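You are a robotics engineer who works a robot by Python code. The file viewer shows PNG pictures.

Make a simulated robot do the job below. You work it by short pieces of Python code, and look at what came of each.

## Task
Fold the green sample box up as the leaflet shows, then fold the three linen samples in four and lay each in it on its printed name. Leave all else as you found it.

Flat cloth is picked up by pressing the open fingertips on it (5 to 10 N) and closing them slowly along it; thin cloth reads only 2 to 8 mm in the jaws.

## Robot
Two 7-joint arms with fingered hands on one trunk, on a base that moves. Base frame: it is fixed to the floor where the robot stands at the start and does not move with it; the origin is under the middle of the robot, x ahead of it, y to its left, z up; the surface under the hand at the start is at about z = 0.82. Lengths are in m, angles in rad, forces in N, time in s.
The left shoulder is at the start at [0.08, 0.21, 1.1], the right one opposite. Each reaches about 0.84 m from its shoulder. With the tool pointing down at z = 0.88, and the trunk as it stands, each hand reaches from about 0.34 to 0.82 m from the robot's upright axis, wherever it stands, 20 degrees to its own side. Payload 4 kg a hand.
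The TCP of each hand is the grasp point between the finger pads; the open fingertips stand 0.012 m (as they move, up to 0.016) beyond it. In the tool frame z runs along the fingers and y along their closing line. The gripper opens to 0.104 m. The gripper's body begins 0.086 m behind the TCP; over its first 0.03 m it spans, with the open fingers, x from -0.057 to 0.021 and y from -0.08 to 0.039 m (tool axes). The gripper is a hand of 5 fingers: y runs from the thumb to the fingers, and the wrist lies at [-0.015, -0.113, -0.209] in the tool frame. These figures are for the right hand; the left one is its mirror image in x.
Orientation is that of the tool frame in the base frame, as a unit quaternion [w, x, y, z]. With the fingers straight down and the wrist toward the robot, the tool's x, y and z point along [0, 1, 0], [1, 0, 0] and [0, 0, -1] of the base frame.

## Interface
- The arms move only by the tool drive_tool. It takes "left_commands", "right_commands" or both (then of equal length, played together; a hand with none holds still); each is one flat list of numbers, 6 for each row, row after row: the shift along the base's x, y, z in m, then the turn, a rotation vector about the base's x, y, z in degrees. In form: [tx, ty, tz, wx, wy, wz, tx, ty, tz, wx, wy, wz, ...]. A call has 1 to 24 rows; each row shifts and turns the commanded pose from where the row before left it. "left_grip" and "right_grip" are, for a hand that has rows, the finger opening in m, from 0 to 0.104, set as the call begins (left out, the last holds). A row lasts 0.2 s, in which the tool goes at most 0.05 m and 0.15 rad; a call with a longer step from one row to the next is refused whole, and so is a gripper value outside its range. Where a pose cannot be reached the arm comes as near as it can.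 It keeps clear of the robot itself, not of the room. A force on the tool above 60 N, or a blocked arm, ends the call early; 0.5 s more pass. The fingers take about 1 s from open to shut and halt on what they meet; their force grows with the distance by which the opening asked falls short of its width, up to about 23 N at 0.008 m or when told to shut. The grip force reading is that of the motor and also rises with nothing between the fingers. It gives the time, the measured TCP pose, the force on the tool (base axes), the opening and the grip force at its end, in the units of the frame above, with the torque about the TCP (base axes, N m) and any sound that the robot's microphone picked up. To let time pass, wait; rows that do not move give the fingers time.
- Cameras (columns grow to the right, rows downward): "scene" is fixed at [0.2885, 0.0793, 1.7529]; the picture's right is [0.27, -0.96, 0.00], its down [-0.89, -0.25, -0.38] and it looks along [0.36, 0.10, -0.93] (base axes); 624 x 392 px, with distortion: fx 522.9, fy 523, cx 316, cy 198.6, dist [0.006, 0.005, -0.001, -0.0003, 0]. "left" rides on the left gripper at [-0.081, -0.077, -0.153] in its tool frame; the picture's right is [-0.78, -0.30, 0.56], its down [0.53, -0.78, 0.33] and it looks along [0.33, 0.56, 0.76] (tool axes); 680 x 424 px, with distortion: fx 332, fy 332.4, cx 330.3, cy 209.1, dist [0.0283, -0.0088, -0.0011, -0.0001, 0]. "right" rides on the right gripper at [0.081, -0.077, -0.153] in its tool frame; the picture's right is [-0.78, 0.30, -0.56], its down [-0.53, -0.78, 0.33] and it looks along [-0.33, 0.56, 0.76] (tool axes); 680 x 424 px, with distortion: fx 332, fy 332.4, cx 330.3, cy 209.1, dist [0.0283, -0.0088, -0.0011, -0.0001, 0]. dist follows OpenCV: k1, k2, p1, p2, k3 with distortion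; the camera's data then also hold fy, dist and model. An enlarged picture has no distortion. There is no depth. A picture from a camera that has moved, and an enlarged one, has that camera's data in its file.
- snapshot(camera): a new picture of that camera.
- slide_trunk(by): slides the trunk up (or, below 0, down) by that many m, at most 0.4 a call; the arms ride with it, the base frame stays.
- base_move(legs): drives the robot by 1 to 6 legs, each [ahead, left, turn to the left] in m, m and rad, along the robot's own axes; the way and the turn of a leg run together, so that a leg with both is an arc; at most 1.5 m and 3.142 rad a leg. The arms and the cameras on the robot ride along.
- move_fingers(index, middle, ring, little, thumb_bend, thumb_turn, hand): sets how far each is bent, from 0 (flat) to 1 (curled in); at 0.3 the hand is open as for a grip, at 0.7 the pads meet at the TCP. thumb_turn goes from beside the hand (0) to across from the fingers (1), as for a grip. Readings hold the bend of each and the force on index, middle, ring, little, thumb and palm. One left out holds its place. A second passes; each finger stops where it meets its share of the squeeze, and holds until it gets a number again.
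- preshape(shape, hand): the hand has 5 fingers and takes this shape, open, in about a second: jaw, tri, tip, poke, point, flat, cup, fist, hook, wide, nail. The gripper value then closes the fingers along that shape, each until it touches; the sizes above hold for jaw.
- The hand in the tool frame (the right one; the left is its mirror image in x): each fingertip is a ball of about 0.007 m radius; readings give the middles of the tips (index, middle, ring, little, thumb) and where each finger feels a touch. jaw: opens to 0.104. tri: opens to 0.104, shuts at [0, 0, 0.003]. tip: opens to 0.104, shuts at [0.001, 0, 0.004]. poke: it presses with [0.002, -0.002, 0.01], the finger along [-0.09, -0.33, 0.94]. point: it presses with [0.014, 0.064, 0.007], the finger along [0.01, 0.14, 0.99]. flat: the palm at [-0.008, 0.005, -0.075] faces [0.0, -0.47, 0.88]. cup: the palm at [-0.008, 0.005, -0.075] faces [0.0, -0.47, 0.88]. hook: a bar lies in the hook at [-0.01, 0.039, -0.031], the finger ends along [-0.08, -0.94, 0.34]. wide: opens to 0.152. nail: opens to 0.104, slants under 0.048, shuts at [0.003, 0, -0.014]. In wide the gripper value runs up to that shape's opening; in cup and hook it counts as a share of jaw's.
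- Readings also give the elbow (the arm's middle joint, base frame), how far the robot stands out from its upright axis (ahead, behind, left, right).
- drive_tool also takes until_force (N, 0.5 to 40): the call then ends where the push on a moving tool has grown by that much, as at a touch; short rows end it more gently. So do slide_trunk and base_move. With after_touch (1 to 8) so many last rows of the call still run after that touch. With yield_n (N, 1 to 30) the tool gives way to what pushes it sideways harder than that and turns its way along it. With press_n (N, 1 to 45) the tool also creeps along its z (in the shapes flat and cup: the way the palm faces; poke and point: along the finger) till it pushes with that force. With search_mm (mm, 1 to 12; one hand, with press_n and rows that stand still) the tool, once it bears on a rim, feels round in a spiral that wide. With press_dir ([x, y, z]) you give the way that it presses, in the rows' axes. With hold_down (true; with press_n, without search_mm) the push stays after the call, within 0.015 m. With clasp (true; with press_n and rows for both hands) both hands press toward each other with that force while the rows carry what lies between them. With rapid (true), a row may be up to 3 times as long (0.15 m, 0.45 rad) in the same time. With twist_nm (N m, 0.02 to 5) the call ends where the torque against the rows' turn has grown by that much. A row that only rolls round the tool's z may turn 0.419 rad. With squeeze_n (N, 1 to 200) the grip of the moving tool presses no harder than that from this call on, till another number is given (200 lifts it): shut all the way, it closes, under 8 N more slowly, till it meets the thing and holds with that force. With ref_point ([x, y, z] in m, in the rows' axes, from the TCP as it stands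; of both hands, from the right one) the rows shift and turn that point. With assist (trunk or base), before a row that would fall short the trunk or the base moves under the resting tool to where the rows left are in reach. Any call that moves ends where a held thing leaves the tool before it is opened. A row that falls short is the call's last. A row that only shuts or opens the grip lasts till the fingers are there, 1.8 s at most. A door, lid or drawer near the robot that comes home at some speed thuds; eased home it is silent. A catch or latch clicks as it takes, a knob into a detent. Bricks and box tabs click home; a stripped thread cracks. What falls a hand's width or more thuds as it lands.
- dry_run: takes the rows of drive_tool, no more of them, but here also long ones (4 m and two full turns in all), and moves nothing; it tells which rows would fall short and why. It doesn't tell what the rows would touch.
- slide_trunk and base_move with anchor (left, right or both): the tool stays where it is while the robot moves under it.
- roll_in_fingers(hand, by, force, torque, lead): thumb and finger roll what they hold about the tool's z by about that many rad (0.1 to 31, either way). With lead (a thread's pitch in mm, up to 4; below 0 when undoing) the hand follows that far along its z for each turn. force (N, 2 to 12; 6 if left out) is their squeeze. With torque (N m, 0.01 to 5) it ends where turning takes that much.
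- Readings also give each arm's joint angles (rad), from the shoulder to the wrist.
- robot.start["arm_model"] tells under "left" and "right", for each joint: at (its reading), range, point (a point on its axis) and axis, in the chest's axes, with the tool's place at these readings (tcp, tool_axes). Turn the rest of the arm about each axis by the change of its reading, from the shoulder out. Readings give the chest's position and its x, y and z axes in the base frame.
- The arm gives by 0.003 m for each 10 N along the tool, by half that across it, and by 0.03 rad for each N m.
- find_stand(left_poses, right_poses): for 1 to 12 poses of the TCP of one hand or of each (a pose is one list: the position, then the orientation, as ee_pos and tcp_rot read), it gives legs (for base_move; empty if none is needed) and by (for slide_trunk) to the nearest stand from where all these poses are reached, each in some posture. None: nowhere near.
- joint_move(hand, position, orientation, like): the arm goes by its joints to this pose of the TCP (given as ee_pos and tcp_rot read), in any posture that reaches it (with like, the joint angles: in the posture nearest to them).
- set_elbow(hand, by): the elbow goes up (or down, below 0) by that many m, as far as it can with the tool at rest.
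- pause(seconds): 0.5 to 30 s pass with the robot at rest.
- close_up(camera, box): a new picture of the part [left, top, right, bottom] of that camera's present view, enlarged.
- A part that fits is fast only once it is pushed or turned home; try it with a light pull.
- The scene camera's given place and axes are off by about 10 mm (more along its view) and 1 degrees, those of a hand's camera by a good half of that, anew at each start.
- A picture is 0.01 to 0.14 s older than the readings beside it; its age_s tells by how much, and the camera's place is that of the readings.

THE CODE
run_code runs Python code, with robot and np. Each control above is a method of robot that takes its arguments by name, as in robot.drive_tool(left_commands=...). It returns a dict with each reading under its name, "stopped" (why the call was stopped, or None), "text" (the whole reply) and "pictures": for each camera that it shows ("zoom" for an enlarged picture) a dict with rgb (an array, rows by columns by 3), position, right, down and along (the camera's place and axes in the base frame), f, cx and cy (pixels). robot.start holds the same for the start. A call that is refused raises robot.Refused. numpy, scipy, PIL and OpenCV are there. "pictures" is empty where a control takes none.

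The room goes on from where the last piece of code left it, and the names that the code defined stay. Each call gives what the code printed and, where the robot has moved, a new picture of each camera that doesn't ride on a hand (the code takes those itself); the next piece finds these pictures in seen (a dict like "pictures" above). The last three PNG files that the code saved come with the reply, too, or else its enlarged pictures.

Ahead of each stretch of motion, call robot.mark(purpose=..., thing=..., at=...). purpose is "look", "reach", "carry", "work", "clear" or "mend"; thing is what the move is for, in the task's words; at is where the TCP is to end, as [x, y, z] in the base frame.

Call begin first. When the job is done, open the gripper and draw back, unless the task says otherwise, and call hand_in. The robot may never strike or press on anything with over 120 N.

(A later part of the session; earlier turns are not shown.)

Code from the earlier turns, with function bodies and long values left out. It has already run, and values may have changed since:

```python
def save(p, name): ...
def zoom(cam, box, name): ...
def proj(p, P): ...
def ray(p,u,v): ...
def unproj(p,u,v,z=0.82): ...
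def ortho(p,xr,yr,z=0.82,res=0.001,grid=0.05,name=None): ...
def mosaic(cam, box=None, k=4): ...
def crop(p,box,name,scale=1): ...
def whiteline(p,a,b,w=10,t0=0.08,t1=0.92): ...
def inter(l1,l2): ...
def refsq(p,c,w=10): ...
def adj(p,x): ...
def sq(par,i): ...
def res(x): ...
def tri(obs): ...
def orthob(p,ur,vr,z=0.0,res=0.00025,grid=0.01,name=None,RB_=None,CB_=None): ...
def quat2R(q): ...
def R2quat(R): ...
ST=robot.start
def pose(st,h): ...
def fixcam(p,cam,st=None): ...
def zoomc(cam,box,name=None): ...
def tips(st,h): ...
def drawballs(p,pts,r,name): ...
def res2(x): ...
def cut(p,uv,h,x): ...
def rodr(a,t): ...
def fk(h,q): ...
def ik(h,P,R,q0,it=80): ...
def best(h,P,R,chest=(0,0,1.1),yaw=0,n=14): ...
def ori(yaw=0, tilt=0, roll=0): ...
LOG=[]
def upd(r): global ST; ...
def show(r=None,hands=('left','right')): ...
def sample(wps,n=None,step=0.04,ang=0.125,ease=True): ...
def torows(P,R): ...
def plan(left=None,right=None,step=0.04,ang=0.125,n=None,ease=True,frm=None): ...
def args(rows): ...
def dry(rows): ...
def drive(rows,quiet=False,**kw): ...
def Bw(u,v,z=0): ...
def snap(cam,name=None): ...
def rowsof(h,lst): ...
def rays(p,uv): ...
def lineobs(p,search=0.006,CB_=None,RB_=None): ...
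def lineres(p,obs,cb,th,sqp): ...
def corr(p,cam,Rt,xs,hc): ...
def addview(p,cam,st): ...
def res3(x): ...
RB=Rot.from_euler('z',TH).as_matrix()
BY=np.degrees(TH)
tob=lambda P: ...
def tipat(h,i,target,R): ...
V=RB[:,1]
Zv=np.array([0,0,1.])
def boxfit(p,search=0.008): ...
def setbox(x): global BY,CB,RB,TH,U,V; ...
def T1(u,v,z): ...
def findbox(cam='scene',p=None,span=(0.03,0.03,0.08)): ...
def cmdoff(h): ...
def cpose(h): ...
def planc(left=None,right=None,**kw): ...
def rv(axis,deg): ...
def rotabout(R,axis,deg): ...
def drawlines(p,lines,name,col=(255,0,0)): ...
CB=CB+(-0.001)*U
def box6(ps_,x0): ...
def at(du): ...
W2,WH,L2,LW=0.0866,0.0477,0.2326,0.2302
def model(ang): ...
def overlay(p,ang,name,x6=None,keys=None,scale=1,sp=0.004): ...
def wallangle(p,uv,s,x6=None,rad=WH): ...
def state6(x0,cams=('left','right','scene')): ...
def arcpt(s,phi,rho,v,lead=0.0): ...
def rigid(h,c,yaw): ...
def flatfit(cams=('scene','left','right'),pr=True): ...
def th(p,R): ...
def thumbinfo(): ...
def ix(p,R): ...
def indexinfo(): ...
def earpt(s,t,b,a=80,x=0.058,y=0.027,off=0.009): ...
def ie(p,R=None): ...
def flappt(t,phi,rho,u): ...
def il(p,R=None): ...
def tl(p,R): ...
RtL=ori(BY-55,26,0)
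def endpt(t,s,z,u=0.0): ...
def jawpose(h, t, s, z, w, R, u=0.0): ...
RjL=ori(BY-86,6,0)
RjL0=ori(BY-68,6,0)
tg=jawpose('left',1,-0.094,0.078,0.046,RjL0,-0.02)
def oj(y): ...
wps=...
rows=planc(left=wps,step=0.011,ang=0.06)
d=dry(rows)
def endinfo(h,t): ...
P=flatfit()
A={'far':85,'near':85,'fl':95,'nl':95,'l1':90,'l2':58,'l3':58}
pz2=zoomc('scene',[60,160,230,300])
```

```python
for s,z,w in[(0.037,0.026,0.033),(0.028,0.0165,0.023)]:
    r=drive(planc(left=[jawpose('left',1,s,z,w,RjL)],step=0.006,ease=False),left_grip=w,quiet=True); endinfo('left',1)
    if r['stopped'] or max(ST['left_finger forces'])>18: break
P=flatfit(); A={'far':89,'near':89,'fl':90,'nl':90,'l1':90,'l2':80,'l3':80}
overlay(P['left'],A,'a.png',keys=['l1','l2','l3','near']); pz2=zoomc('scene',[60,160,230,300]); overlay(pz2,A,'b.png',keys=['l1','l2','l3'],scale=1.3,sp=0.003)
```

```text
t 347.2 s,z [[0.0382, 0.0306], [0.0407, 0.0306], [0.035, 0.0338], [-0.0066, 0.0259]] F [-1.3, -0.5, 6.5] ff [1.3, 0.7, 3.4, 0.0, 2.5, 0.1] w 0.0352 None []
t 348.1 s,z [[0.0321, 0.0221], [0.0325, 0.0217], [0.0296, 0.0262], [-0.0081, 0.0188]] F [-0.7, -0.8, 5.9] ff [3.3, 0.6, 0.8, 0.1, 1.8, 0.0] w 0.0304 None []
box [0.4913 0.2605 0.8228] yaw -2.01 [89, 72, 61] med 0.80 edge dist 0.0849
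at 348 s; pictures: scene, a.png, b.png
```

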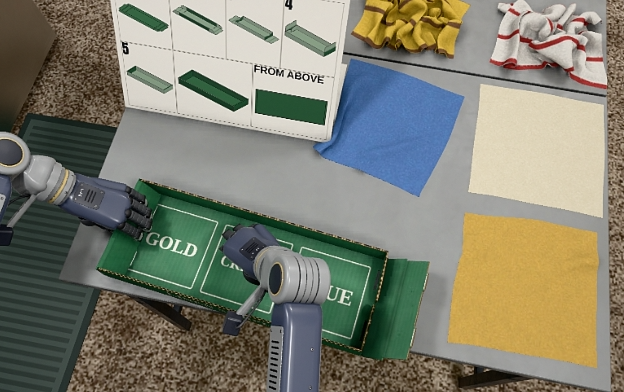

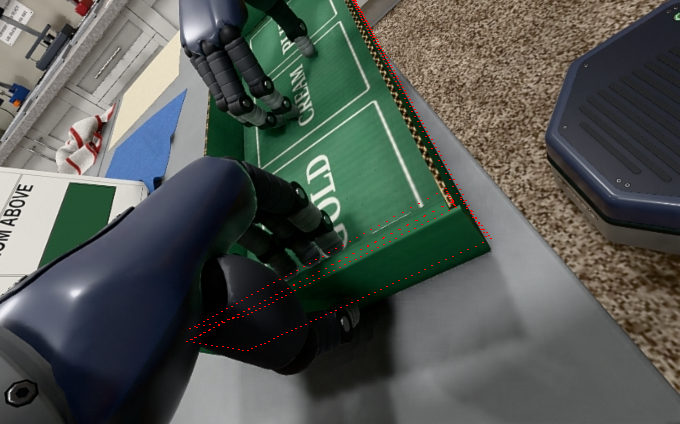

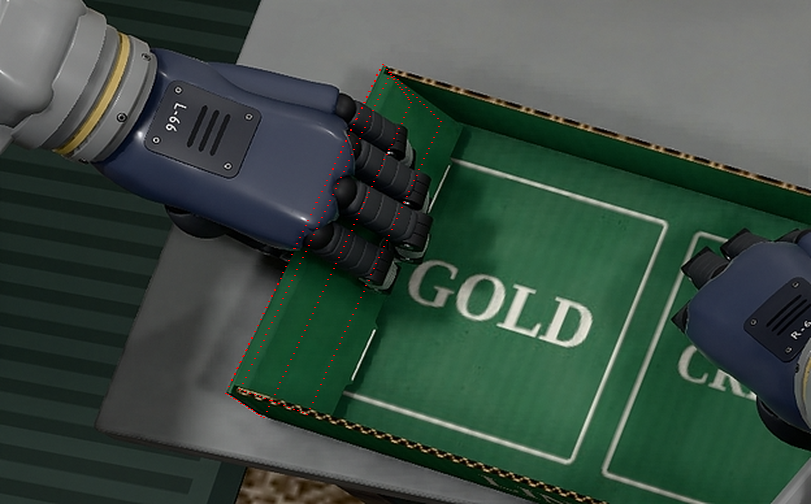

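```python
rows=planc(left=[jawpose('left',1,0.0235,0.0135,0.019,RjL),jawpose('left',1,0.0145,0.0125,0.008,RjL)],step=0.005,ease=False)
r=drive({'left':np.vstack([rows['left'],np.zeros((3,6))])},left_grip=0.0); endinfo('left',1)
P=flatfit(); A={'far':89,'near':89,'fl':90,'nl':90,'l1':90,'l2':90,'l3':90}
overlay(P['left'],A,'a.png',keys=['l1','l2','l3']); pz2=zoomc('scene',[80,165,190,290]); overlay(pz2,A,'b.png',keys=['l2'],scale=1.5,sp=0.004)
```

```text
t 349.3 stopped stopped in row 4 (left hand): the held thing left the tool; the commanded pose is now the measured one
  left pos [0.4947 0.4863 0.8428] F [0.3, -2.6, 1.5] M [-0.04, 0.04, -0.05] w 0.0252 gf 10.2 ff [4.7, 1.3, 0.4, 0.4, 3.6, 0.0]
  right pos [0.4887 0.2544 0.8343] F [-1.0, -0.9, 23.2] M [-0.03, 0.13, 0.05] w 0.068 gf 0.1 ff [6.4, 4.8, 0.0, 0.0, 11.9, 0.1]
  extra {'left_mean force': [-0.51, -2.94, 4.82], 'left_touch': [[-0.0059, 0.0145, 0.0052], [0.012, 0.0156, 0.0053], [0.0282, 0.0157, 0.0027], [0.0437, 0.0129, -0.0099], [-0.001, -0.0094, 0.0018]], 'right_mean force': [-2.09, -0.06, 22.36], 'right_still pressing with': 22, 'right_touch': [[0.0098, 0.0404, 0.0117], [-0.0097, 0.0425, 0.0123], None, None, [0.0045, -0.0482, 0.0107]], "left joints allow a turn about the tool's z of": [0.873, -3.491], 'stopped in row 4 (left hand)': 'the held thing left the tool; the commanded pose is now the measured one'}
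t 349.3 s,z [[0.0264, 0.0176], [0.0273, 0.0196], [0.0271, 0.0217], [-0.0078, 0.0155]] F [0.3, -2.6, 1.5] ff [4.7, 1.3, 0.4, 0.4, 3.6, 0.0] w 0.0252 stopped in row 4 (left hand): the held thing left the tool; the commanded pose is now the measured one []
box [0.4911 0.2605 0.8228] yaw -1.99 [91, 66, 65] med 0.41 edge dist 0.0847
at 349 s; pictures: scene, a.png, b.png
```

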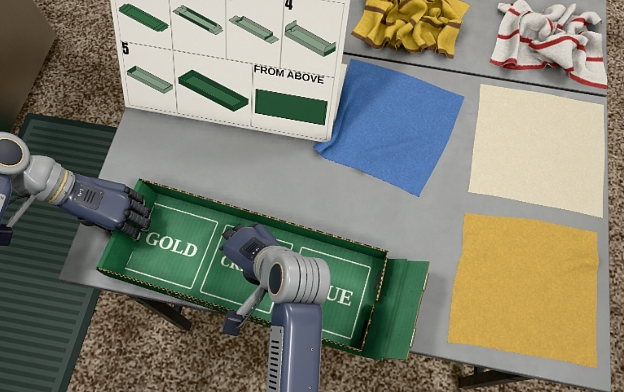

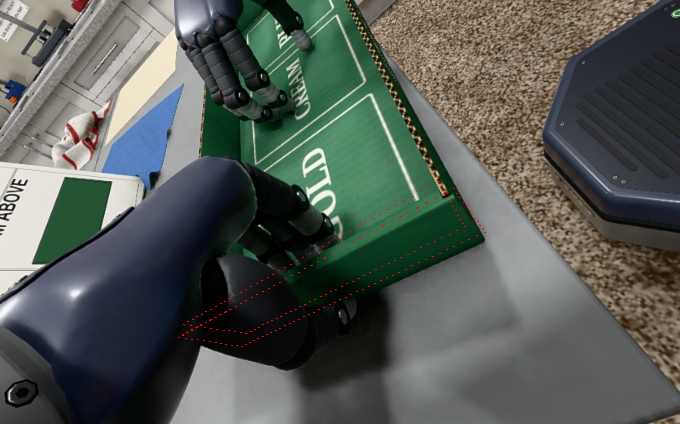

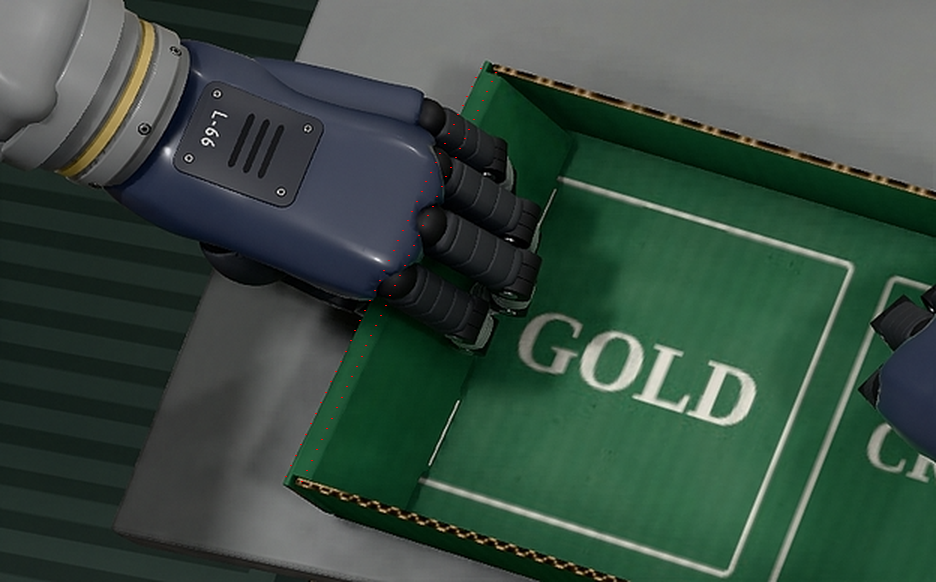

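```python
r=drive(rowsof('left',[0.002*V-0.001*Zv,0.002*V-0.001*Zv,0.001*V,(0,0,0),(0,0,0),(0,0,0)]),left_grip=0.0); endinfo('left',1)
P=flatfit()
pz2=zoomc('scene',[80,165,190,290]); overlay(pz2,A,'b.png',keys=['l2'],scale=1.5,sp=0.004)
```

```text
t 351.0 stopped None
  left pos [0.4957 0.4895 0.8419] F [-1.6, -6.0, 5.9] M [-0.12, -0.01, -0.19] w 0.0205 gf 22.4 ff [12.5, 6.1, 2.7, 2.2, 16.2, 0.0]
  right pos [0.4886 0.2542 0.8344] F [-0.7, -1.0, 22.0] M [-0.09, 0.16, 0.08] w 0.068 gf 0.3 ff [5.3, 5.4, 0.0, 0.0, 11.7, 0.1]
  extra {'left_mean force': [-0.84, -6.11, 6.19], 'left_touch': [[-0.0068, 0.0146, 0.0048], [0.012, 0.0153, 0.0055], [0.029, 0.0166, 0.0018], [0.0436, 0.0126, -0.011], [-0.0014, -0.0064, 0.0025]], 'right_mean force': [-0.98, 0.2, 22.45], 'right_still pressing with': 22, 'right_touch': [[0.0102, 0.0421, 0.0119], [-0.0099, 0.0433, 0.0119], None, None, [0.0038, -0.0496, 0.0097]], "left joints allow a turn about the tool's z of": [0.698, -3.491]}
t 351.0 s,z [[0.0225, 0.0167], [0.0228, 0.0177], [0.0222, 0.0213], [-0.0085, 0.0159]] F [-1.6, -6.0, 5.9] ff [12.5, 6.1, 2.7, 2.2, 16.2, 0.0] w 0.0205 None []
box [0.4913 0.2606 0.8228] yaw -2.02 [91, 73, 65] med 0.61 edge dist 0.0849
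at 351 s; pictures: scene, b.png
```

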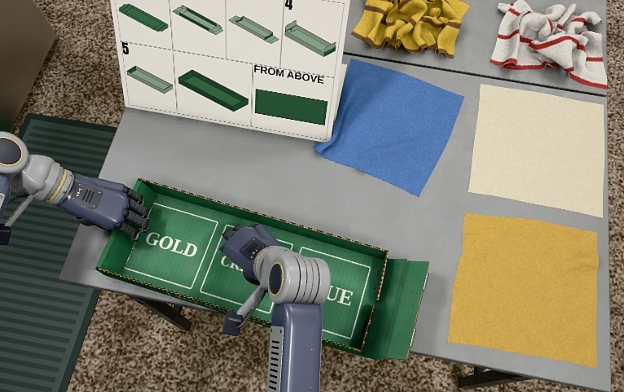

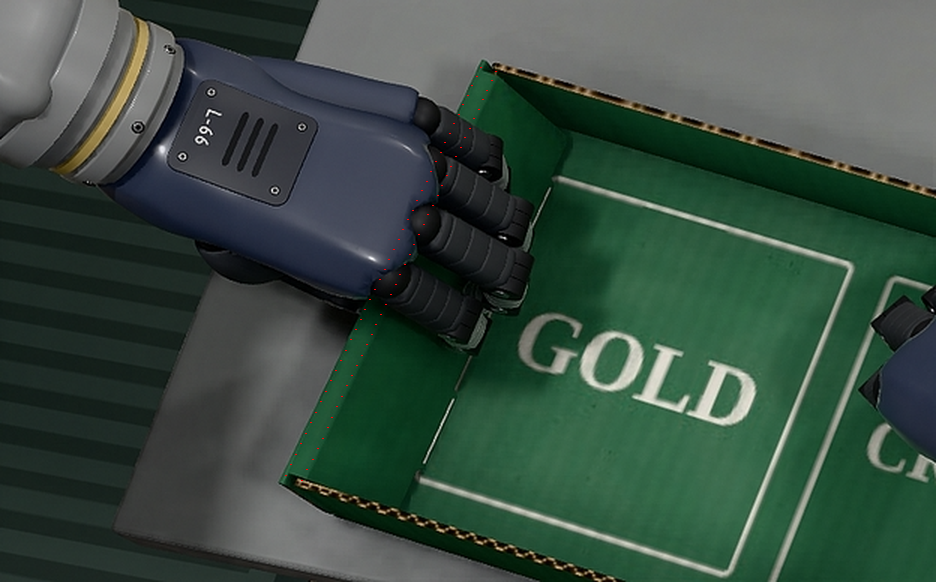

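```python
r=drive(rowsof('right',[(0,0,0)]*3),press_n=40,hold_down=True,quiet=True); print(ST['right_ft_force']); endinfo('left',1)
axl=pose(ST,'left')[1][:,0]
r=drive(rowsof('left',[np.r_[0.0015*V+0.0012*Zv,-axl*1.5]]*3+[(0,0,0)]*2)); endinfo('left',1)
P=flatfit()
pz2=zoomc('scene',[80,165,190,290]); overlay(pz2,A,'b.png',keys=['l2'],scale=1.5,sp=0.004)
```

```text
[-2.3, -2.4, 38.8]
t 351.9 s,z [[0.0226, 0.0168], [0.0228, 0.0182], [0.0222, 0.0214], [-0.0076, 0.0156]] F [1.6, -4.5, 3.8] ff [12.4, 6.0, 2.5, 1.9, 17.1, 0.0] w 0.0204 None []
t 353.0 stopped None
  left pos [0.4948 0.4904 0.8413] F [1.3, -10.2, -5.1] M [0.08, -0.01, -0.26] w 0.0203 gf 22.8 ff [12.1, 5.8, 3.0, 4.0, 15.7, 0.0]
  right pos [0.489  0.2566 0.8344] F [-2.9, -0.6, 39.4] M [-0.28, 0.39, 0.1] w 0.0676 gf 0.7 ff [10.9, 5.5, 0.0, 0.1, 22.6, 0.0]
  extra {'left_mean force': [0.65, -11.96, -3.99], 'left_touch': [[-0.0058, 0.0146, 0.0056], [0.0109, 0.0165, 0.0061], [0.0283, 0.0164, 0.0024], [0.0439, 0.0135, -0.0101], [-0.0008, -0.0055, 0.0024]], 'right_mean force': [-3.1, -0.68, 39.14], 'right_still pressing with': 40, 'right_touch': [[0.0099, 0.0402, 0.0122], [-0.0103, 0.0432, 0.0117], None, None, [0.0038, -0.0503, 0.0097]], "left joints allow a turn about the tool's z of": [0.524, -4.712]}
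t 353.0 s,z [[0.0227, 0.0176], [0.0229, 0.0183], [0.0229, 0.0208], [-0.0079, 0.0156]] F [1.3, -10.2, -5.1] ff [12.1, 5.8, 3.0, 4.0, 15.7, 0.0] w 0.0203 None []
box [0.4915 0.2612 0.8228] yaw -1.95 [92, 55, 66] med 0.78 edge dist 0.0851
at 353 s; pictures: scene, b.png
```

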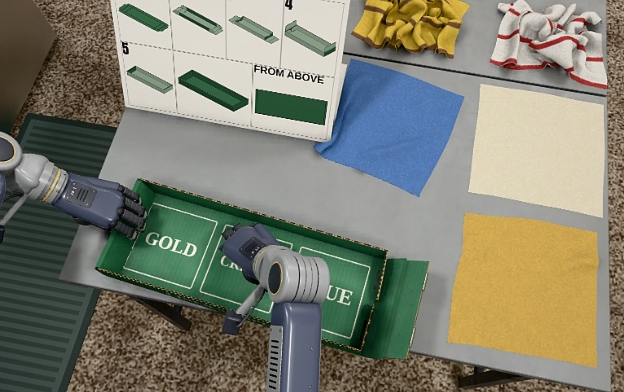

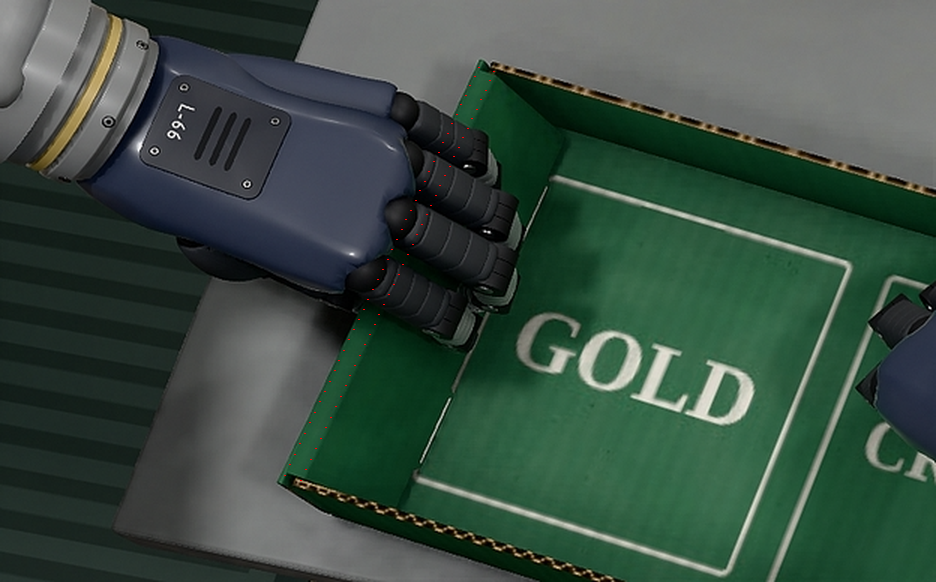

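```python
pa=zoomc('scene',[85,235,165,290],'a.png'); pb=zoomc('scene',[115,170,195,225],'b.png'); pc=zoomc('left',[380,150,520,270],'c.png')
```

```text
at 353 s; pictures: a.png, b.png, c.png
```

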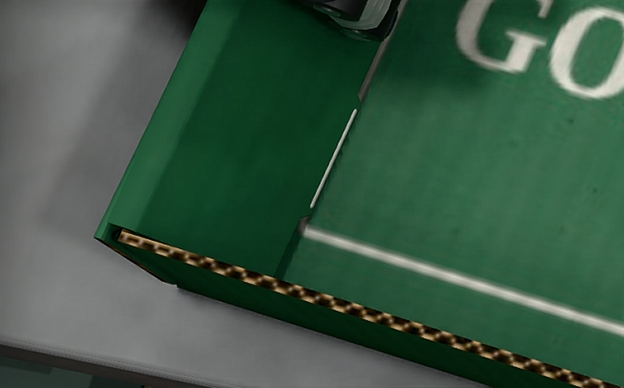

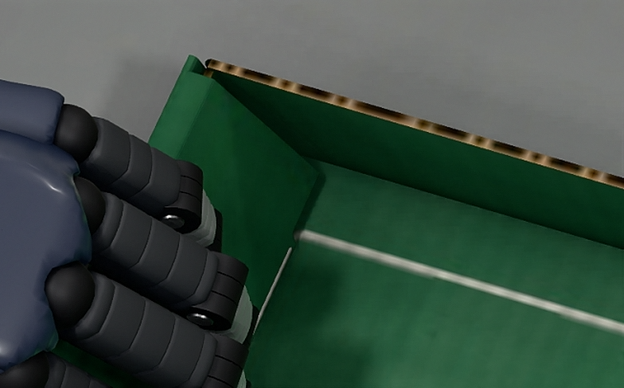

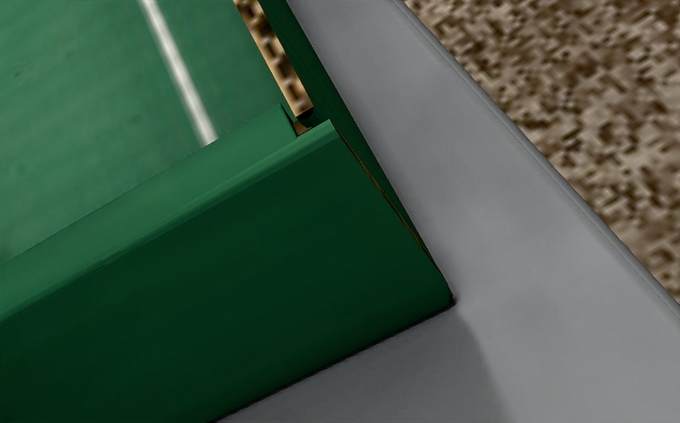

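```python
def sz(Pw,t=1): q=tob(Pw); return np.round([q[0],L2-t*q[1],q[2]],4)
Pq,e=tri([(pa,(95,237)),(pc,(331,121))]); print('outer top corner',sz(Pq),e)
Pq,e=tri([(pa,(120,234)),(pc,(305,114))]); print('side wall top end',sz(Pq),e)
def cutu(p,uv,u):
    o=tob(p['position']); d=ray(p,*uv)@RB; q=o+d*(u-o[0])/d[0]; return np.round([q[0],L2-q[1],q[2]],4)
print('strip inner corner',cutu(pc,(282,105),-0.0845),'strip outer',cutu(pc,(297,137),-0.0845),'foot',cutu(pc,(453,303),-0.0875))
for uv in[(357,110),(312,207),(300,230)]: print('tab/line',sz(unproj(pa,*uv,z=CB[2]+0.001)))
print('inner wall edge',sz(unproj(pa,298,222,z=CB[2]+0.004)),sz(unproj(pa,278,275,z=CB[2]+0.004)),sz(unproj(pb,318,175,z=CB[2]+0.004)))
for uv in[(178,0),(140,226),(207,0),(110,215)]: print('strip lines',[sz(unproj(pa,*uv,z=CB[2]+z)).tolist() for z in(0.047,0.051)])
```

```text
outer top corner [-0.0864 -0.003   0.0441] 0.0007466095876415065
side wall top end [-0.0839  0.0015  0.0422] 0.0006200086377853331
strip inner corner [-0.0845 -0.0204  0.0714] strip outer [-0.0845 -0.0256  0.0726] foot [-0.0875 -0.0318  0.0446]
tab/line [-0.0323  0.025   0.001 ]
tab/line [-0.0589  0.0248  0.001 ]
tab/line [-0.0652  0.0245  0.001 ]
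inner wall edge [-0.0639  0.0244  0.004 ] [-0.0778  0.0254  0.004 ] [0.0799 0.0246 0.004 ]
strip lines [[-0.0276, -0.0085, 0.047], [-0.0284, -0.0066, 0.051]]
strip lines [[-0.0819, 0.0075, 0.047], [-0.0824, 0.0094, 0.051]]
strip lines [[-0.0255, -0.0018, 0.047], [-0.0263, 0.0002, 0.051]]
strip lines [[-0.0816, -0.0005, 0.047], [-0.0821, 0.0014, 0.051]]
at 353 s; pictures: none, as the robot has not moved
```

```python
R2=ori(BY-87,2,0)
P0,Rc=pose(ST,'left'); f=np.array(ST['left_fingertips'][1])
tgt=endpt(1,0.0245,0.0085,0.006)-R2@f
print(cmdoff('left'),tgt-P0)
rows=planc(left=[(tgt,R2)],step=0.003,ang=0.04,ease=False)
r=drive({'left':np.vstack([rows['left'],np.zeros((2,6))])}); endinfo('left',1)
P=flatfit()
pa=zoomc('scene',[85,235,165,290],'a.png')
```

```text
[0.0004 0.0081 0.0012] [-0.0019 -0.0011 -0.0068]
t 354.6 stopped None
  left pos [0.4931 0.4868 0.841 ] F [4.1, 0.0, 8.4] M [-0.2, -0.05, -0.07] w 0.0206 gf 23.1 ff [13.5, 5.7, 2.2, 0.1, 18.8, 0.1]
  right pos [0.4888 0.2567 0.8344] F [-1.2, -1.9, 37.5] M [-0.38, 0.41, 0.12] w 0.0676 gf 0.2 ff [10.7, 4.8, 0.0, 0.0, 23.2, 0.0]
  extra {'left_mean force': [3.9, -0.22, 8.58], 'left_touch': [[-0.0055, 0.0124, 0.0057], [0.0124, 0.015, 0.0072], [0.0268, 0.013, 0.0007], None, [0.0007, -0.0095, 0.0016]], 'right_mean force': [-1.93, -2.09, 39.21], 'right_still pressing with': 40, 'right_touch': [[0.0102, 0.0403, 0.0115], [-0.0103, 0.0429, 0.0121], None, None, [0.0042, -0.0499, 0.0112]], "left joints allow a turn about the tool's z of": [1.222, -3.491]}
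t 354.6 s,z [[0.0232, 0.0153], [0.0248, 0.0157], [0.0233, 0.0189], [-0.0077, 0.0154]] F [4.1, 0.0, 8.4] ff [13.5, 5.7, 2.2, 0.1, 18.8, 0.1] w 0.0206 None []
box [0.4913 0.2611 0.8228] yaw -1.97 [92, 31, 65] med 0.43 edge dist 0.0850
at 355 s; pictures: scene, a.png
```

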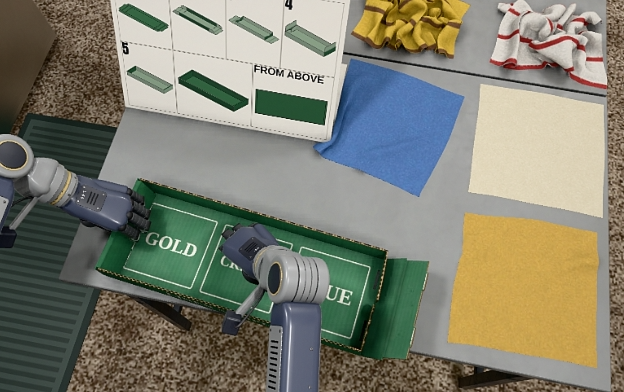

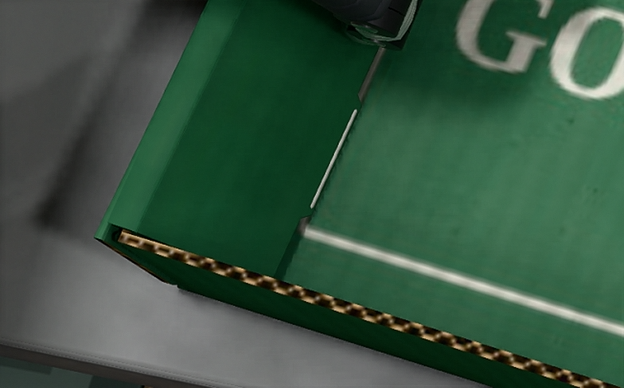

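```python
import inspect
print({k:(v if k not in ('text','pictures') else '...') for k,v in ST.items()})
p=snap('left','l.png'); q=snap('right','r.png'); s=snap('scene','s.png')
```

```text
{'stopped': None, 'text': '...', 't': 354.6, 'left_ee_pos': [0.4931, 0.4868, 0.841], 'left_tcp_rot': [0.019, 1.0, 0.016, 0.009], 'left_ft_force': [4.1, 0.0, 8.4], 'left_mean force': [3.9, -0.22, 8.58], 'left_moment': [-0.2, -0.05, -0.07], 'left_gripper_width': 0.0206, 'left_grip_force': 23.1, 'left_shape': 'jaw', 'left_bend': [0.64, 0.62, 0.62, 0.66, 0.63, 1.0], 'left_finger forces': [13.5, 5.7, 2.2, 0.1, 18.8, 0.1], 'left_fingertips': [[-0.0057, 0.0157, 0.0034], [0.0104, 0.0183, 0.0034], [0.0269, 0.018, 0.0005], [0.0429, 0.0161, -0.0129], [0.0005, -0.0149, 0.0022]], 'left_touch': [[-0.0055, 0.0124, 0.0057], [0.0124, 0.015, 0.0072], [0.0268, 0.013, 0.0007], None, [0.0007, -0.0095, 0.0016]], 'left_joint angles': [0.834, 1.007, -1.035, 0.801, 1.494, -1.593, -1.724], 'left_elbow': [0.2038, 0.5742, 1.0509], 'right_ee_pos': [0.4888, 0.2567, 0.8344], 'right_tcp_rot': [0.001, 0.259, 0.966, 0.008], 'right_ft_force': [-1.2, -1.9, 37.5], 'right_mean force': [-1.93, -2.09, 39.21], 'right_still pressing with': 40, 'right_moment': [-0.38, 0.41, 0.12], 'right_gripper_width': 0.0676, 'right_grip_force': 0.2, 'right_shape': 'jaw', 'right_bend': [0.46, 0.43, 0.43, 0.44, 0.44, 0.99], 'right_finger forces': [10.7, 4.8, 0.0, 0.0, 23.2, 0.0], 'right_fingertips': [[0.0064, 0.0386, 0.0035], [-0.0109, 0.043, 0.0037], [-0.0266, 0.0429, -0.0003], [-0.0431, 0.0444, -0.0124], [-0.0002, -0.0451, 0.0015]], 'right_touch': [[0.0102, 0.0403, 0.0115], [-0.0103, 0.0429, 0.0121], None, None, [0.0042, -0.0499, 0.0112]], 'right_joint angles': [-0.817, 0.66, 0.642, 1.192, 0.113, -1.292, -0.857], 'right_elbow': [0.1589, 0.0899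, 0.9723], "left joints allow a turn about the tool's z of": [1.222, -3.491], 'trunk travel left (down, up)': [-0.595, 0.245], 'robot x, y, heading': [-0.0275, 0.1717, -0.0], 'stands out': [0.588, 0.27, 0.495, 0.301], 'chest position': [-0.0306, 0.1682, 1.2202], 'chest axes': [[1.0, -0.0007, 0.0019], [0.0007, 1.0, 0.0], [-0.0019, 0.0, 1.0]], 'pictures': '...'}
at 355 s; pictures: l.png, r.png, s.png
```

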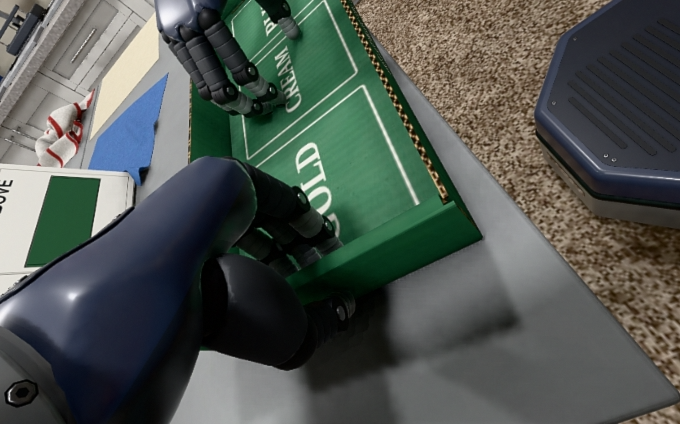

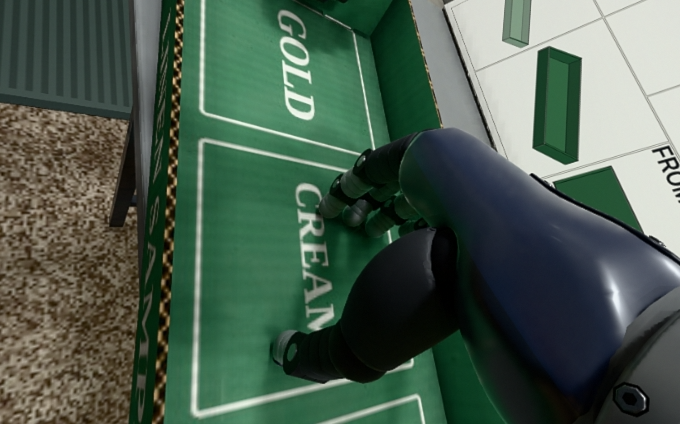

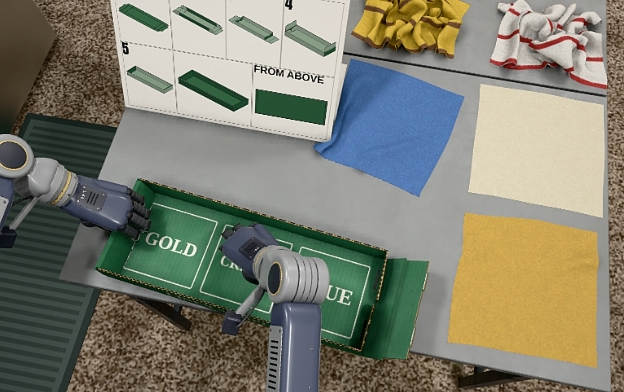

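```python
a=zoomc('left',(380,170,500,290),'a.png'); b=zoomc('scene',(80,170,190,290),'b.png'); c=zoomc('right',(190,0,400,100),'c.png')
endinfo('left',1)
print(cpose('left')[0]-pose(ST,'left')[0], cpose('right')[0]-pose(ST,'right')[0])
```

```text
t 354.6 s,z [[0.0231, 0.0153], [0.0246, 0.0157], [0.0231, 0.0189], [-0.0079, 0.0154]] F [4.1, 0.0, 8.4] ff [13.5, 5.7, 2.2, 0.1, 18.8, 0.1] w 0.0206 None []
[ 0.      0.0021 -0.0055] [-0.0021 -0.0037 -0.025 ]
at 355 s; pictures: scene, a.png, b.png, c.png
```

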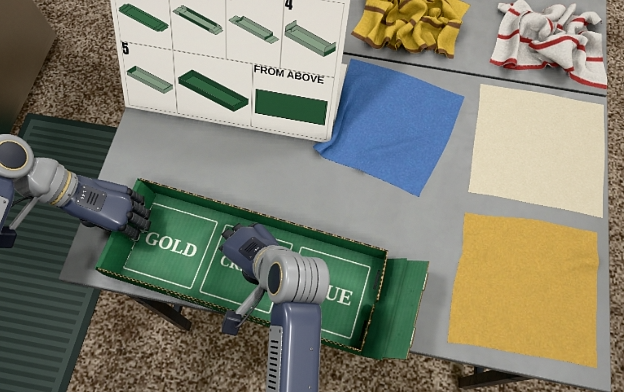

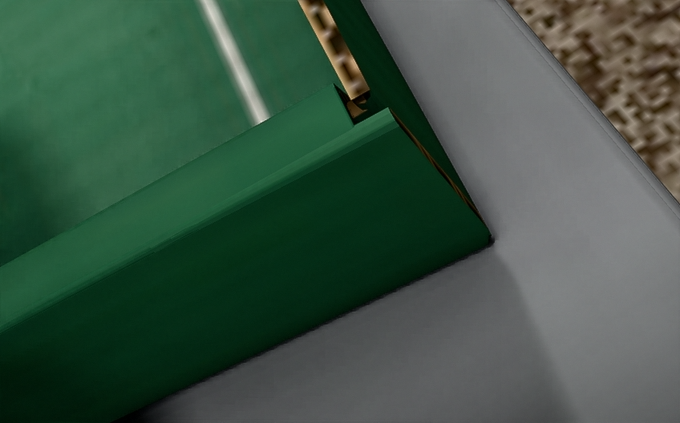

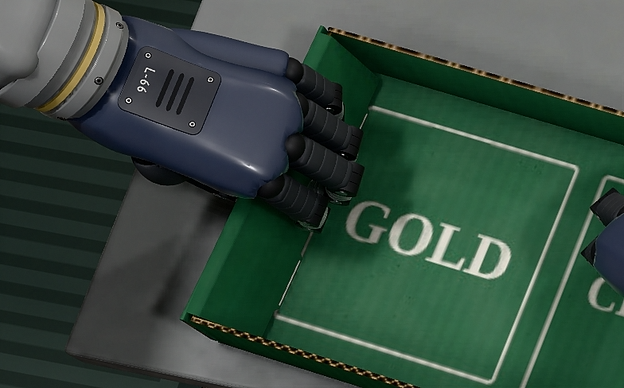

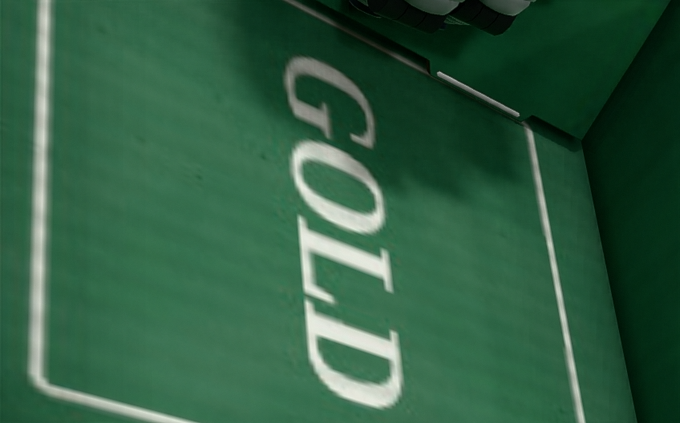

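```python
P,R=pose(ST,'left')
robot.mark(purpose='work',thing='left inner end wall of the green sample box',at=(P+[0,-0.001,-0.007]).round(4).tolist())
r=drive(rowsof('left',[(-0.0004,-0.001,0),(0,-0.001,-0.002),(0,0,-0.002),(0,0,-0.0015),(0,0,0)]),quiet=True,left_grip=0.027)
endinfo('left',1)
print(cpose('left')[0]-pose(ST,'left')[0])
```

```text
t 356.0 s,z [[0.0288, 0.0082], [0.0299, 0.0086], [0.0279, 0.0115], [-0.0095, 0.0096]] F [0.6, -0.6, 5.2] ff [6.0, 0.1, 0.3, 0.1, 0.7, 0.0] w 0.0302 None []
[ 0.0025  0.0017 -0.0032]
at 356 s; pictures: scene
```

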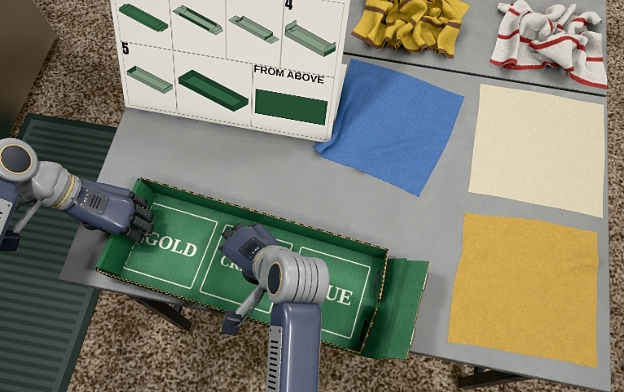

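```python
r=drive(rowsof('left',[(0,0.001,0.0005),(0,0.001,0.0005),(0,0.001,0),(0,0.001,0),(0,0.001,0.001),(0,0.001,0.001),(0,0.001,0.001),(0,0.001,0.001),(0,0,0),(0,0,0)]),quiet=True,left_grip=0.0)
endinfo('left',1)
print(cpose('left')[0]-pose(ST,'left')[0]); print([k for k in ST if 'sound' in k or 'hear' in k], ST['text'][:200])
c=zoomc('right',(190,0,400,100),'c.png');a=zoomc('left',(380,170,500,290),'a.png')
```

```text
t 358.5 s,z [[0.012, 0.0088], [0.0118, 0.0085], [0.0122, 0.0123], [-0.0078, 0.0104]] F [0.6, -2.7, -7.7] ff [9.3, 5.3, 2.6, 2.0, 16.2, 0.0] w 0.0104 None []
[0.0026 0.     0.    ]
[] t: 358.5
left_ee_pos: [0.4908, 0.4936, 0.8346]
left_tcp_rot: [0.014, 1.0, 0.015, 0.002]
left_ft_force: [0.6, -2.7, -7.7]
left_mean force: [0.08, -1.98, -6.99]
left_moment: [0.06, 0.06, -0.18]
left_gri
at 358 s; pictures: scene, c.png, a.png
```

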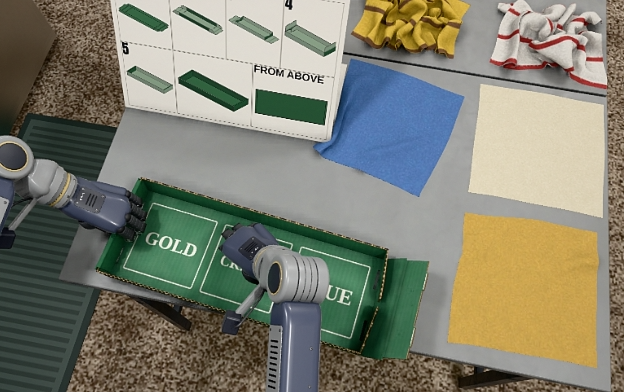

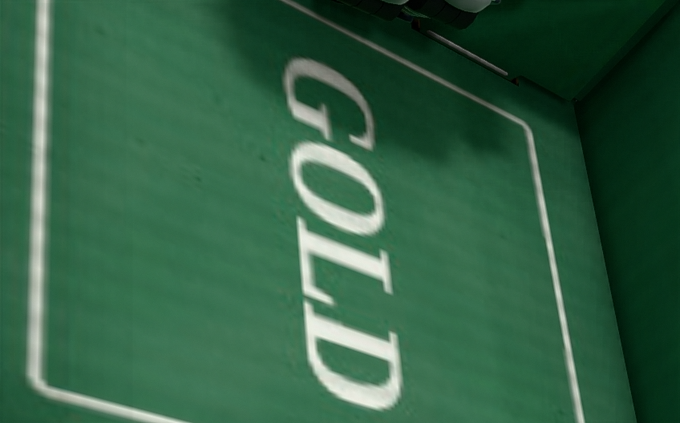

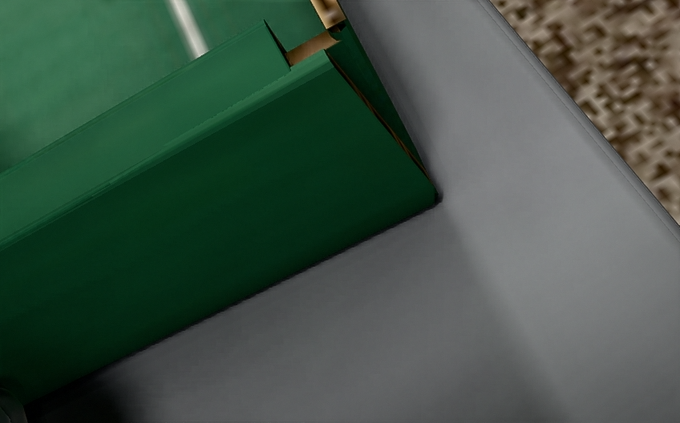

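```python
r=drive(rowsof('left',[(0,0,-0.002),(0,0,-0.002),(0,0,-0.002),(0,0,-0.0015),(0,0,0),(0,0,0)]),quiet=True)
endinfo('left',1)
print(ST['text'][:60], [l for l in ST['text'].split('\n') if not l.startswith(('left_','right_'))])
c=zoomc('right',(250,0,400,60),'c.png');a=zoomc('left',(380,150,500,270),'a.png')
```

```text
t 359.8 s,z [[0.0107, 0.0081], [0.0122, 0.0082], [0.0124, 0.012], [-0.0074, 0.0099]] F [-1.1, -1.6, 5.7] ff [15.1, 7.3, 2.3, 1.9, 18.9, 0.0] w 0.0105 None []
t: 359.8
left_ee_pos: [0.4909, 0.4932, 0.8342]
left_tcp_rot: ['t: 359.8', "left joints allow a turn about the tool's z of: [1.222, -4.712]", 'trunk travel left (down, up): [-0.595, 0.245]', 'robot x, y, heading: [-0.0275, 0.1717, -0.0]', 'stands out: [0.588, 0.27, 0.501, 0.301]', 'chest position: [-0.0324, 0.1684, 1.2207]', 'chest axes: [[1.0, -0.0007, 0.0022], [0.0007, 1.0, 0.0], [-0.0022, 0.0, 1.0]]']
at 360 s; pictures: scene, c.png, a.png
```

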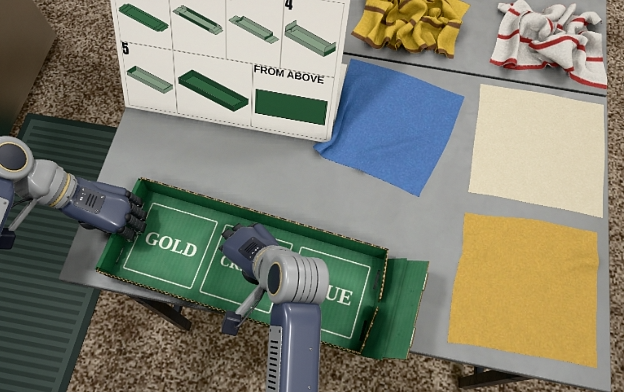

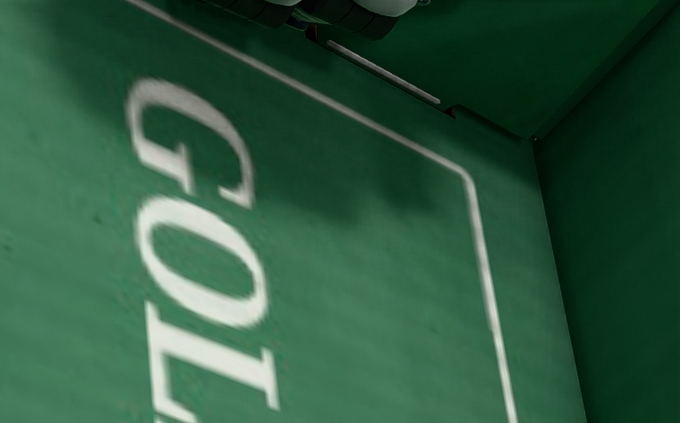

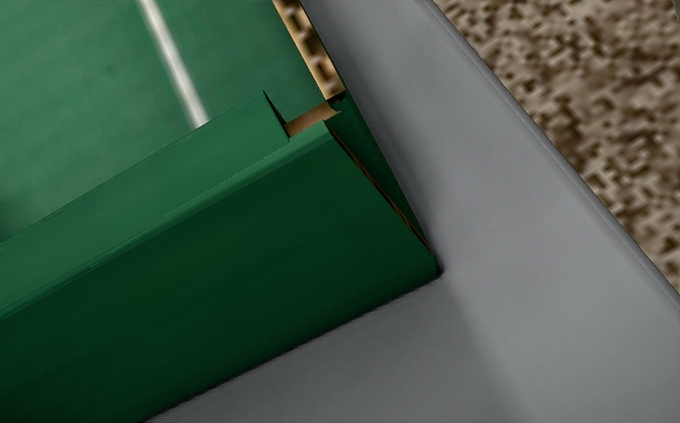

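```python
for i,tx in enumerate(LOG):
    for l in tx.split('\n'):
        if any(k in l.lower() for k in ('click','sound','heard','thud','micro')): print(i,l)
print(LOG[-2]); 
c=zoomc('right',(310,0,380,44),'c.png'); b=zoomc('scene',(95,200,175,280),'b.png')
```

```text
t: 358.5
left_ee_pos: [0.4908, 0.4936, 0.8346]
left_tcp_rot: [0.014, 1.0, 0.015, 0.002]
left_ft_force: [0.6, -2.7, -7.7]
left_mean force: [0.08, -1.98, -6.99]
left_moment: [0.06, 0.06, -0.18]
left_gripper_width: 0.0104
left_grip_force: 23.3
left_shape: jaw
left_bend: [0.69, 0.66, 0.66, 0.66, 0.67, 1.0]
left_finger forces: [9.3, 5.3, 2.6, 2.0, 16.2, 0.0]
left_fingertips: [[-0.0055, 0.0113, 0.0033], [0.0118, 0.0123, 0.0037], [0.0271, 0.0137, 0.0], [0.0428, 0.0144, -0.0123], [-0.0005, -0.0081, 0.0012]]
left_touch: [[-0.004, 0.0062, 0.0029], [0.0112, 0.0084, 0.0037], [0.0278, 0.0091, 0.0], [0.0428, 0.0093, -0.0127], [-0.0008, -0.0029, 0.0015]]
left_joint angles: [0.833, 1.005, -1.037, 0.777, 1.482, -1.599, -1.742]
left_elbow: [0.2046, 0.5716, 1.0505]
right_ee_pos: [0.489, 0.2571, 0.8328]
right_tcp_rot: [0.0, 0.259, 0.966, 0.009]
right_ft_force: [-2.5, -2.7, 39.2]
right_mean force: [-3.22, -2.21, 39.78]
right_still pressing with: 40
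right_moment: [-0.28, 0.4, 0.1]
right_gripper_width: 0.0671
right_grip_force: 0.1
right_shape: jaw
right_bend: [0.46, 0.43, 0.43, 0.44, 0.44, 0.99]
right_finger forces: [11.9, 5.4, 0.0, 0.0, 22.5, 0.0]
right_fingertips: [[0.0064, 0.0386, 0.0035], [-0.011, 0.0427, 0.004], [-0.0266, 0.0429, -0.0003], [-0.0431, 0.0444, -0.0124], [-0.0002, -0.0451, 0.0015]]
right_touch: [[0.0101, 0.0412, 0.0118], [-0.0101, 0.0425, 0.0126], -, -, [0.0041, -0.0497, 0.0091]]
right_joint angles: [-0.819, 0.66, 0.642, 1.196, 0.113, -1.293, -0.857]
right_elbow: [0.1589, 0.0899, 0.9723]
left joints allow a turn about the tool's z of: [1.222, -3.491]
trunk travel left (down, up): [-0.595, 0.245]
robot x, y, heading: [-0.0276, 0.1717, -0.0]
stands out: [0.589, 0.27, 0.5, 0.301]
chest position: [-0.0314, 0.1691, 1.2206]
chest axes: [[1.0, -0.0008, 0.0011], [0.0008, 1.0, -0.0005], [-0.0011, 0.0005, 1.0]]
at 360 s; pictures: c.png, b.png
```

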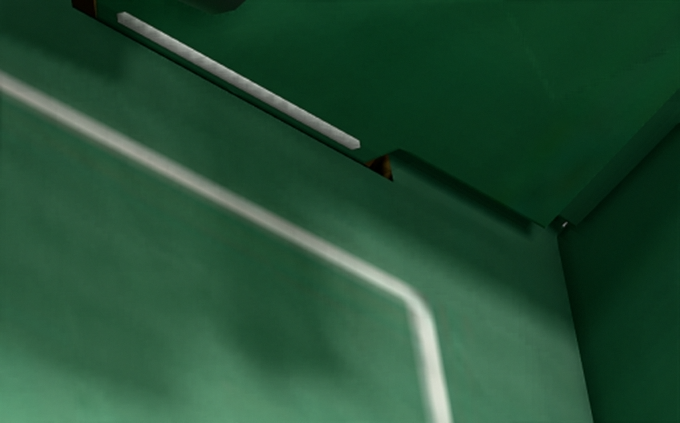

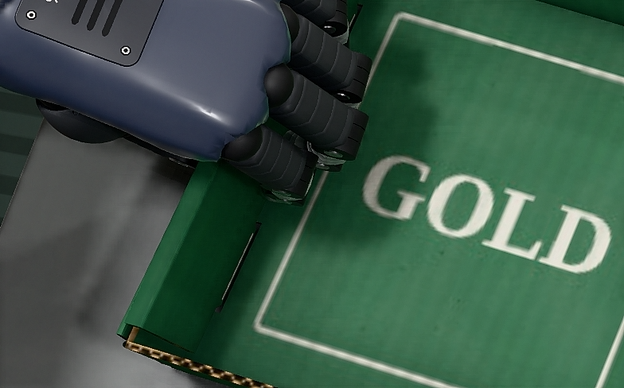

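```python
robot.mark(purpose='work',thing='top of the left end wall of the green sample box',at=endpt(1,0.003,0.055).round(4).tolist())
r=drive(rowsof('left',[(0,0,0.001),(0,0,0.003),(0,0,0.010),(0,0,0.012)]),quiet=True,left_grip=0.022)
endinfo('left',1)
c=zoomc('right',(310,0,380,44),'c.png');a=zoomc('left',(340,150,500,290),'a.png')
```

```text
t 361.8 s,z [[0.0175, 0.0273], [0.0167, 0.0277], [0.016, 0.0321], [-0.019, 0.0284]] F [-0.3, -0.8, 0.0] ff [0.0, 0.1, 0.0, 0.1, 0.1, 0.1] w 0.0215 None []
at 362 s; pictures: scene, c.png, a.png
```

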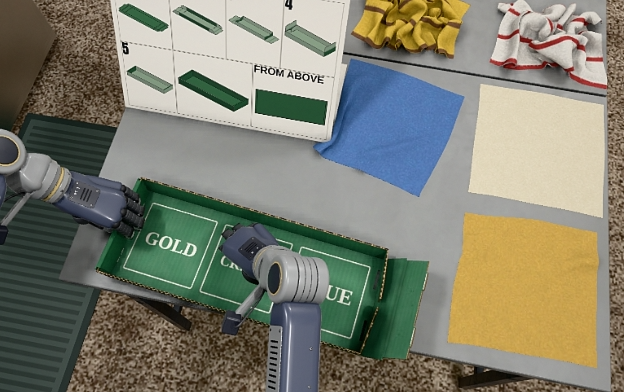

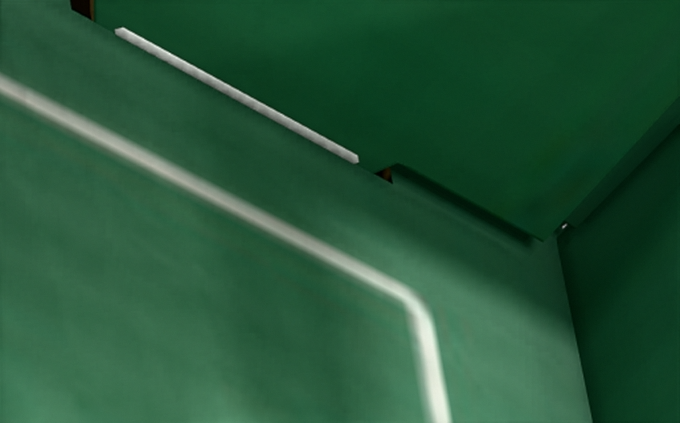

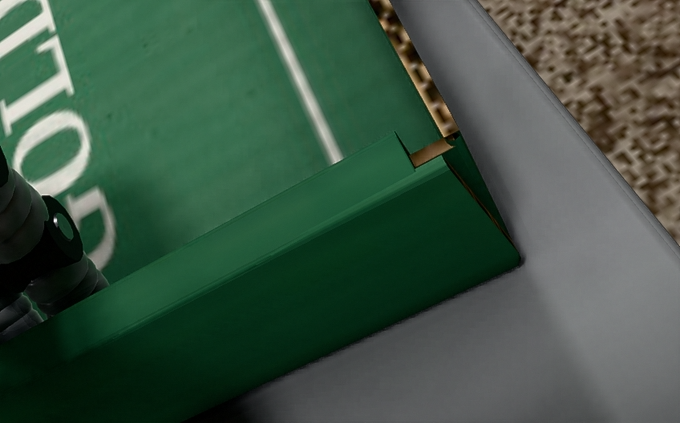

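```python
P,R=pose(ST,'left')
q=tob(tips(ST,'left'))[:2].mean(0); s0=L2-q[1]; z0=q[2]
d=lambda s,z:(P+V*(s0-s)+np.array([0,0,z-z0]),R)
r=drive(plan(left=[d(s0,0.058),d(0.012,0.066),d(0.0055,0.0625)],step=0.02),quiet=True); endinfo('left',1)
r=drive(rowsof('left',[(0,0,-0.004)]*5),quiet=True,until_force=22); endinfo('left',1)
print([l for l in ST['text'].split('\n') if not l.startswith(('left_','right_'))])
c=zoomc('right',(310,0,380,44),'c.png');b=zoomc('scene',(95,200,175,280),'b.png')
```

```text
t 363.1 s,z [[0.0066, 0.0624], [0.0059, 0.0628], [0.0051, 0.0673], [-0.0298, 0.0635]] F [-0.9, 0.0, -0.6] ff [0.0, 0.1, 0.0, 0.0, 0.0, 0.1] w 0.0215 None []
t 364.9 s,z [[0.0068, 0.0547], [0.0047, 0.0567], [0.0054, 0.0598], [-0.0301, 0.0549]] F [-0.9, 0.5, 7.5] ff [0.0, 8.3, 0.0, 0.1, 0.0, 0.0] w 0.0204 stopped in row 5 (left hand): the force on the tool changed by as much as was asked; the commanded pose now lies on the row's line, as far along as the tool got ['heard: click, click']
['t: 364.9', "left joints allow a turn about the tool's z of: [1.222, -3.142]", 'trunk travel left (down, up): [-0.596, 0.244]', 'robot x, y, heading: [-0.0276, 0.1717, -0.0]', 'stands out: [0.588, 0.27, 0.513, 0.301]', 'chest position: [-0.0319, 0.1683, 1.2196]', 'chest axes: [[1.0, -0.0005, 0.0027], [0.0005, 1.0, -0.0001], [-0.0027, 0.0001, 1.0]]', 'heard: click, click', "stopped in row 5 (left hand): the force on the tool changed by as much as was asked; the commanded pose now lies on the row's line, as far along as the tool got"]
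at 365 s; pictures: scene, c.png, b.png
```

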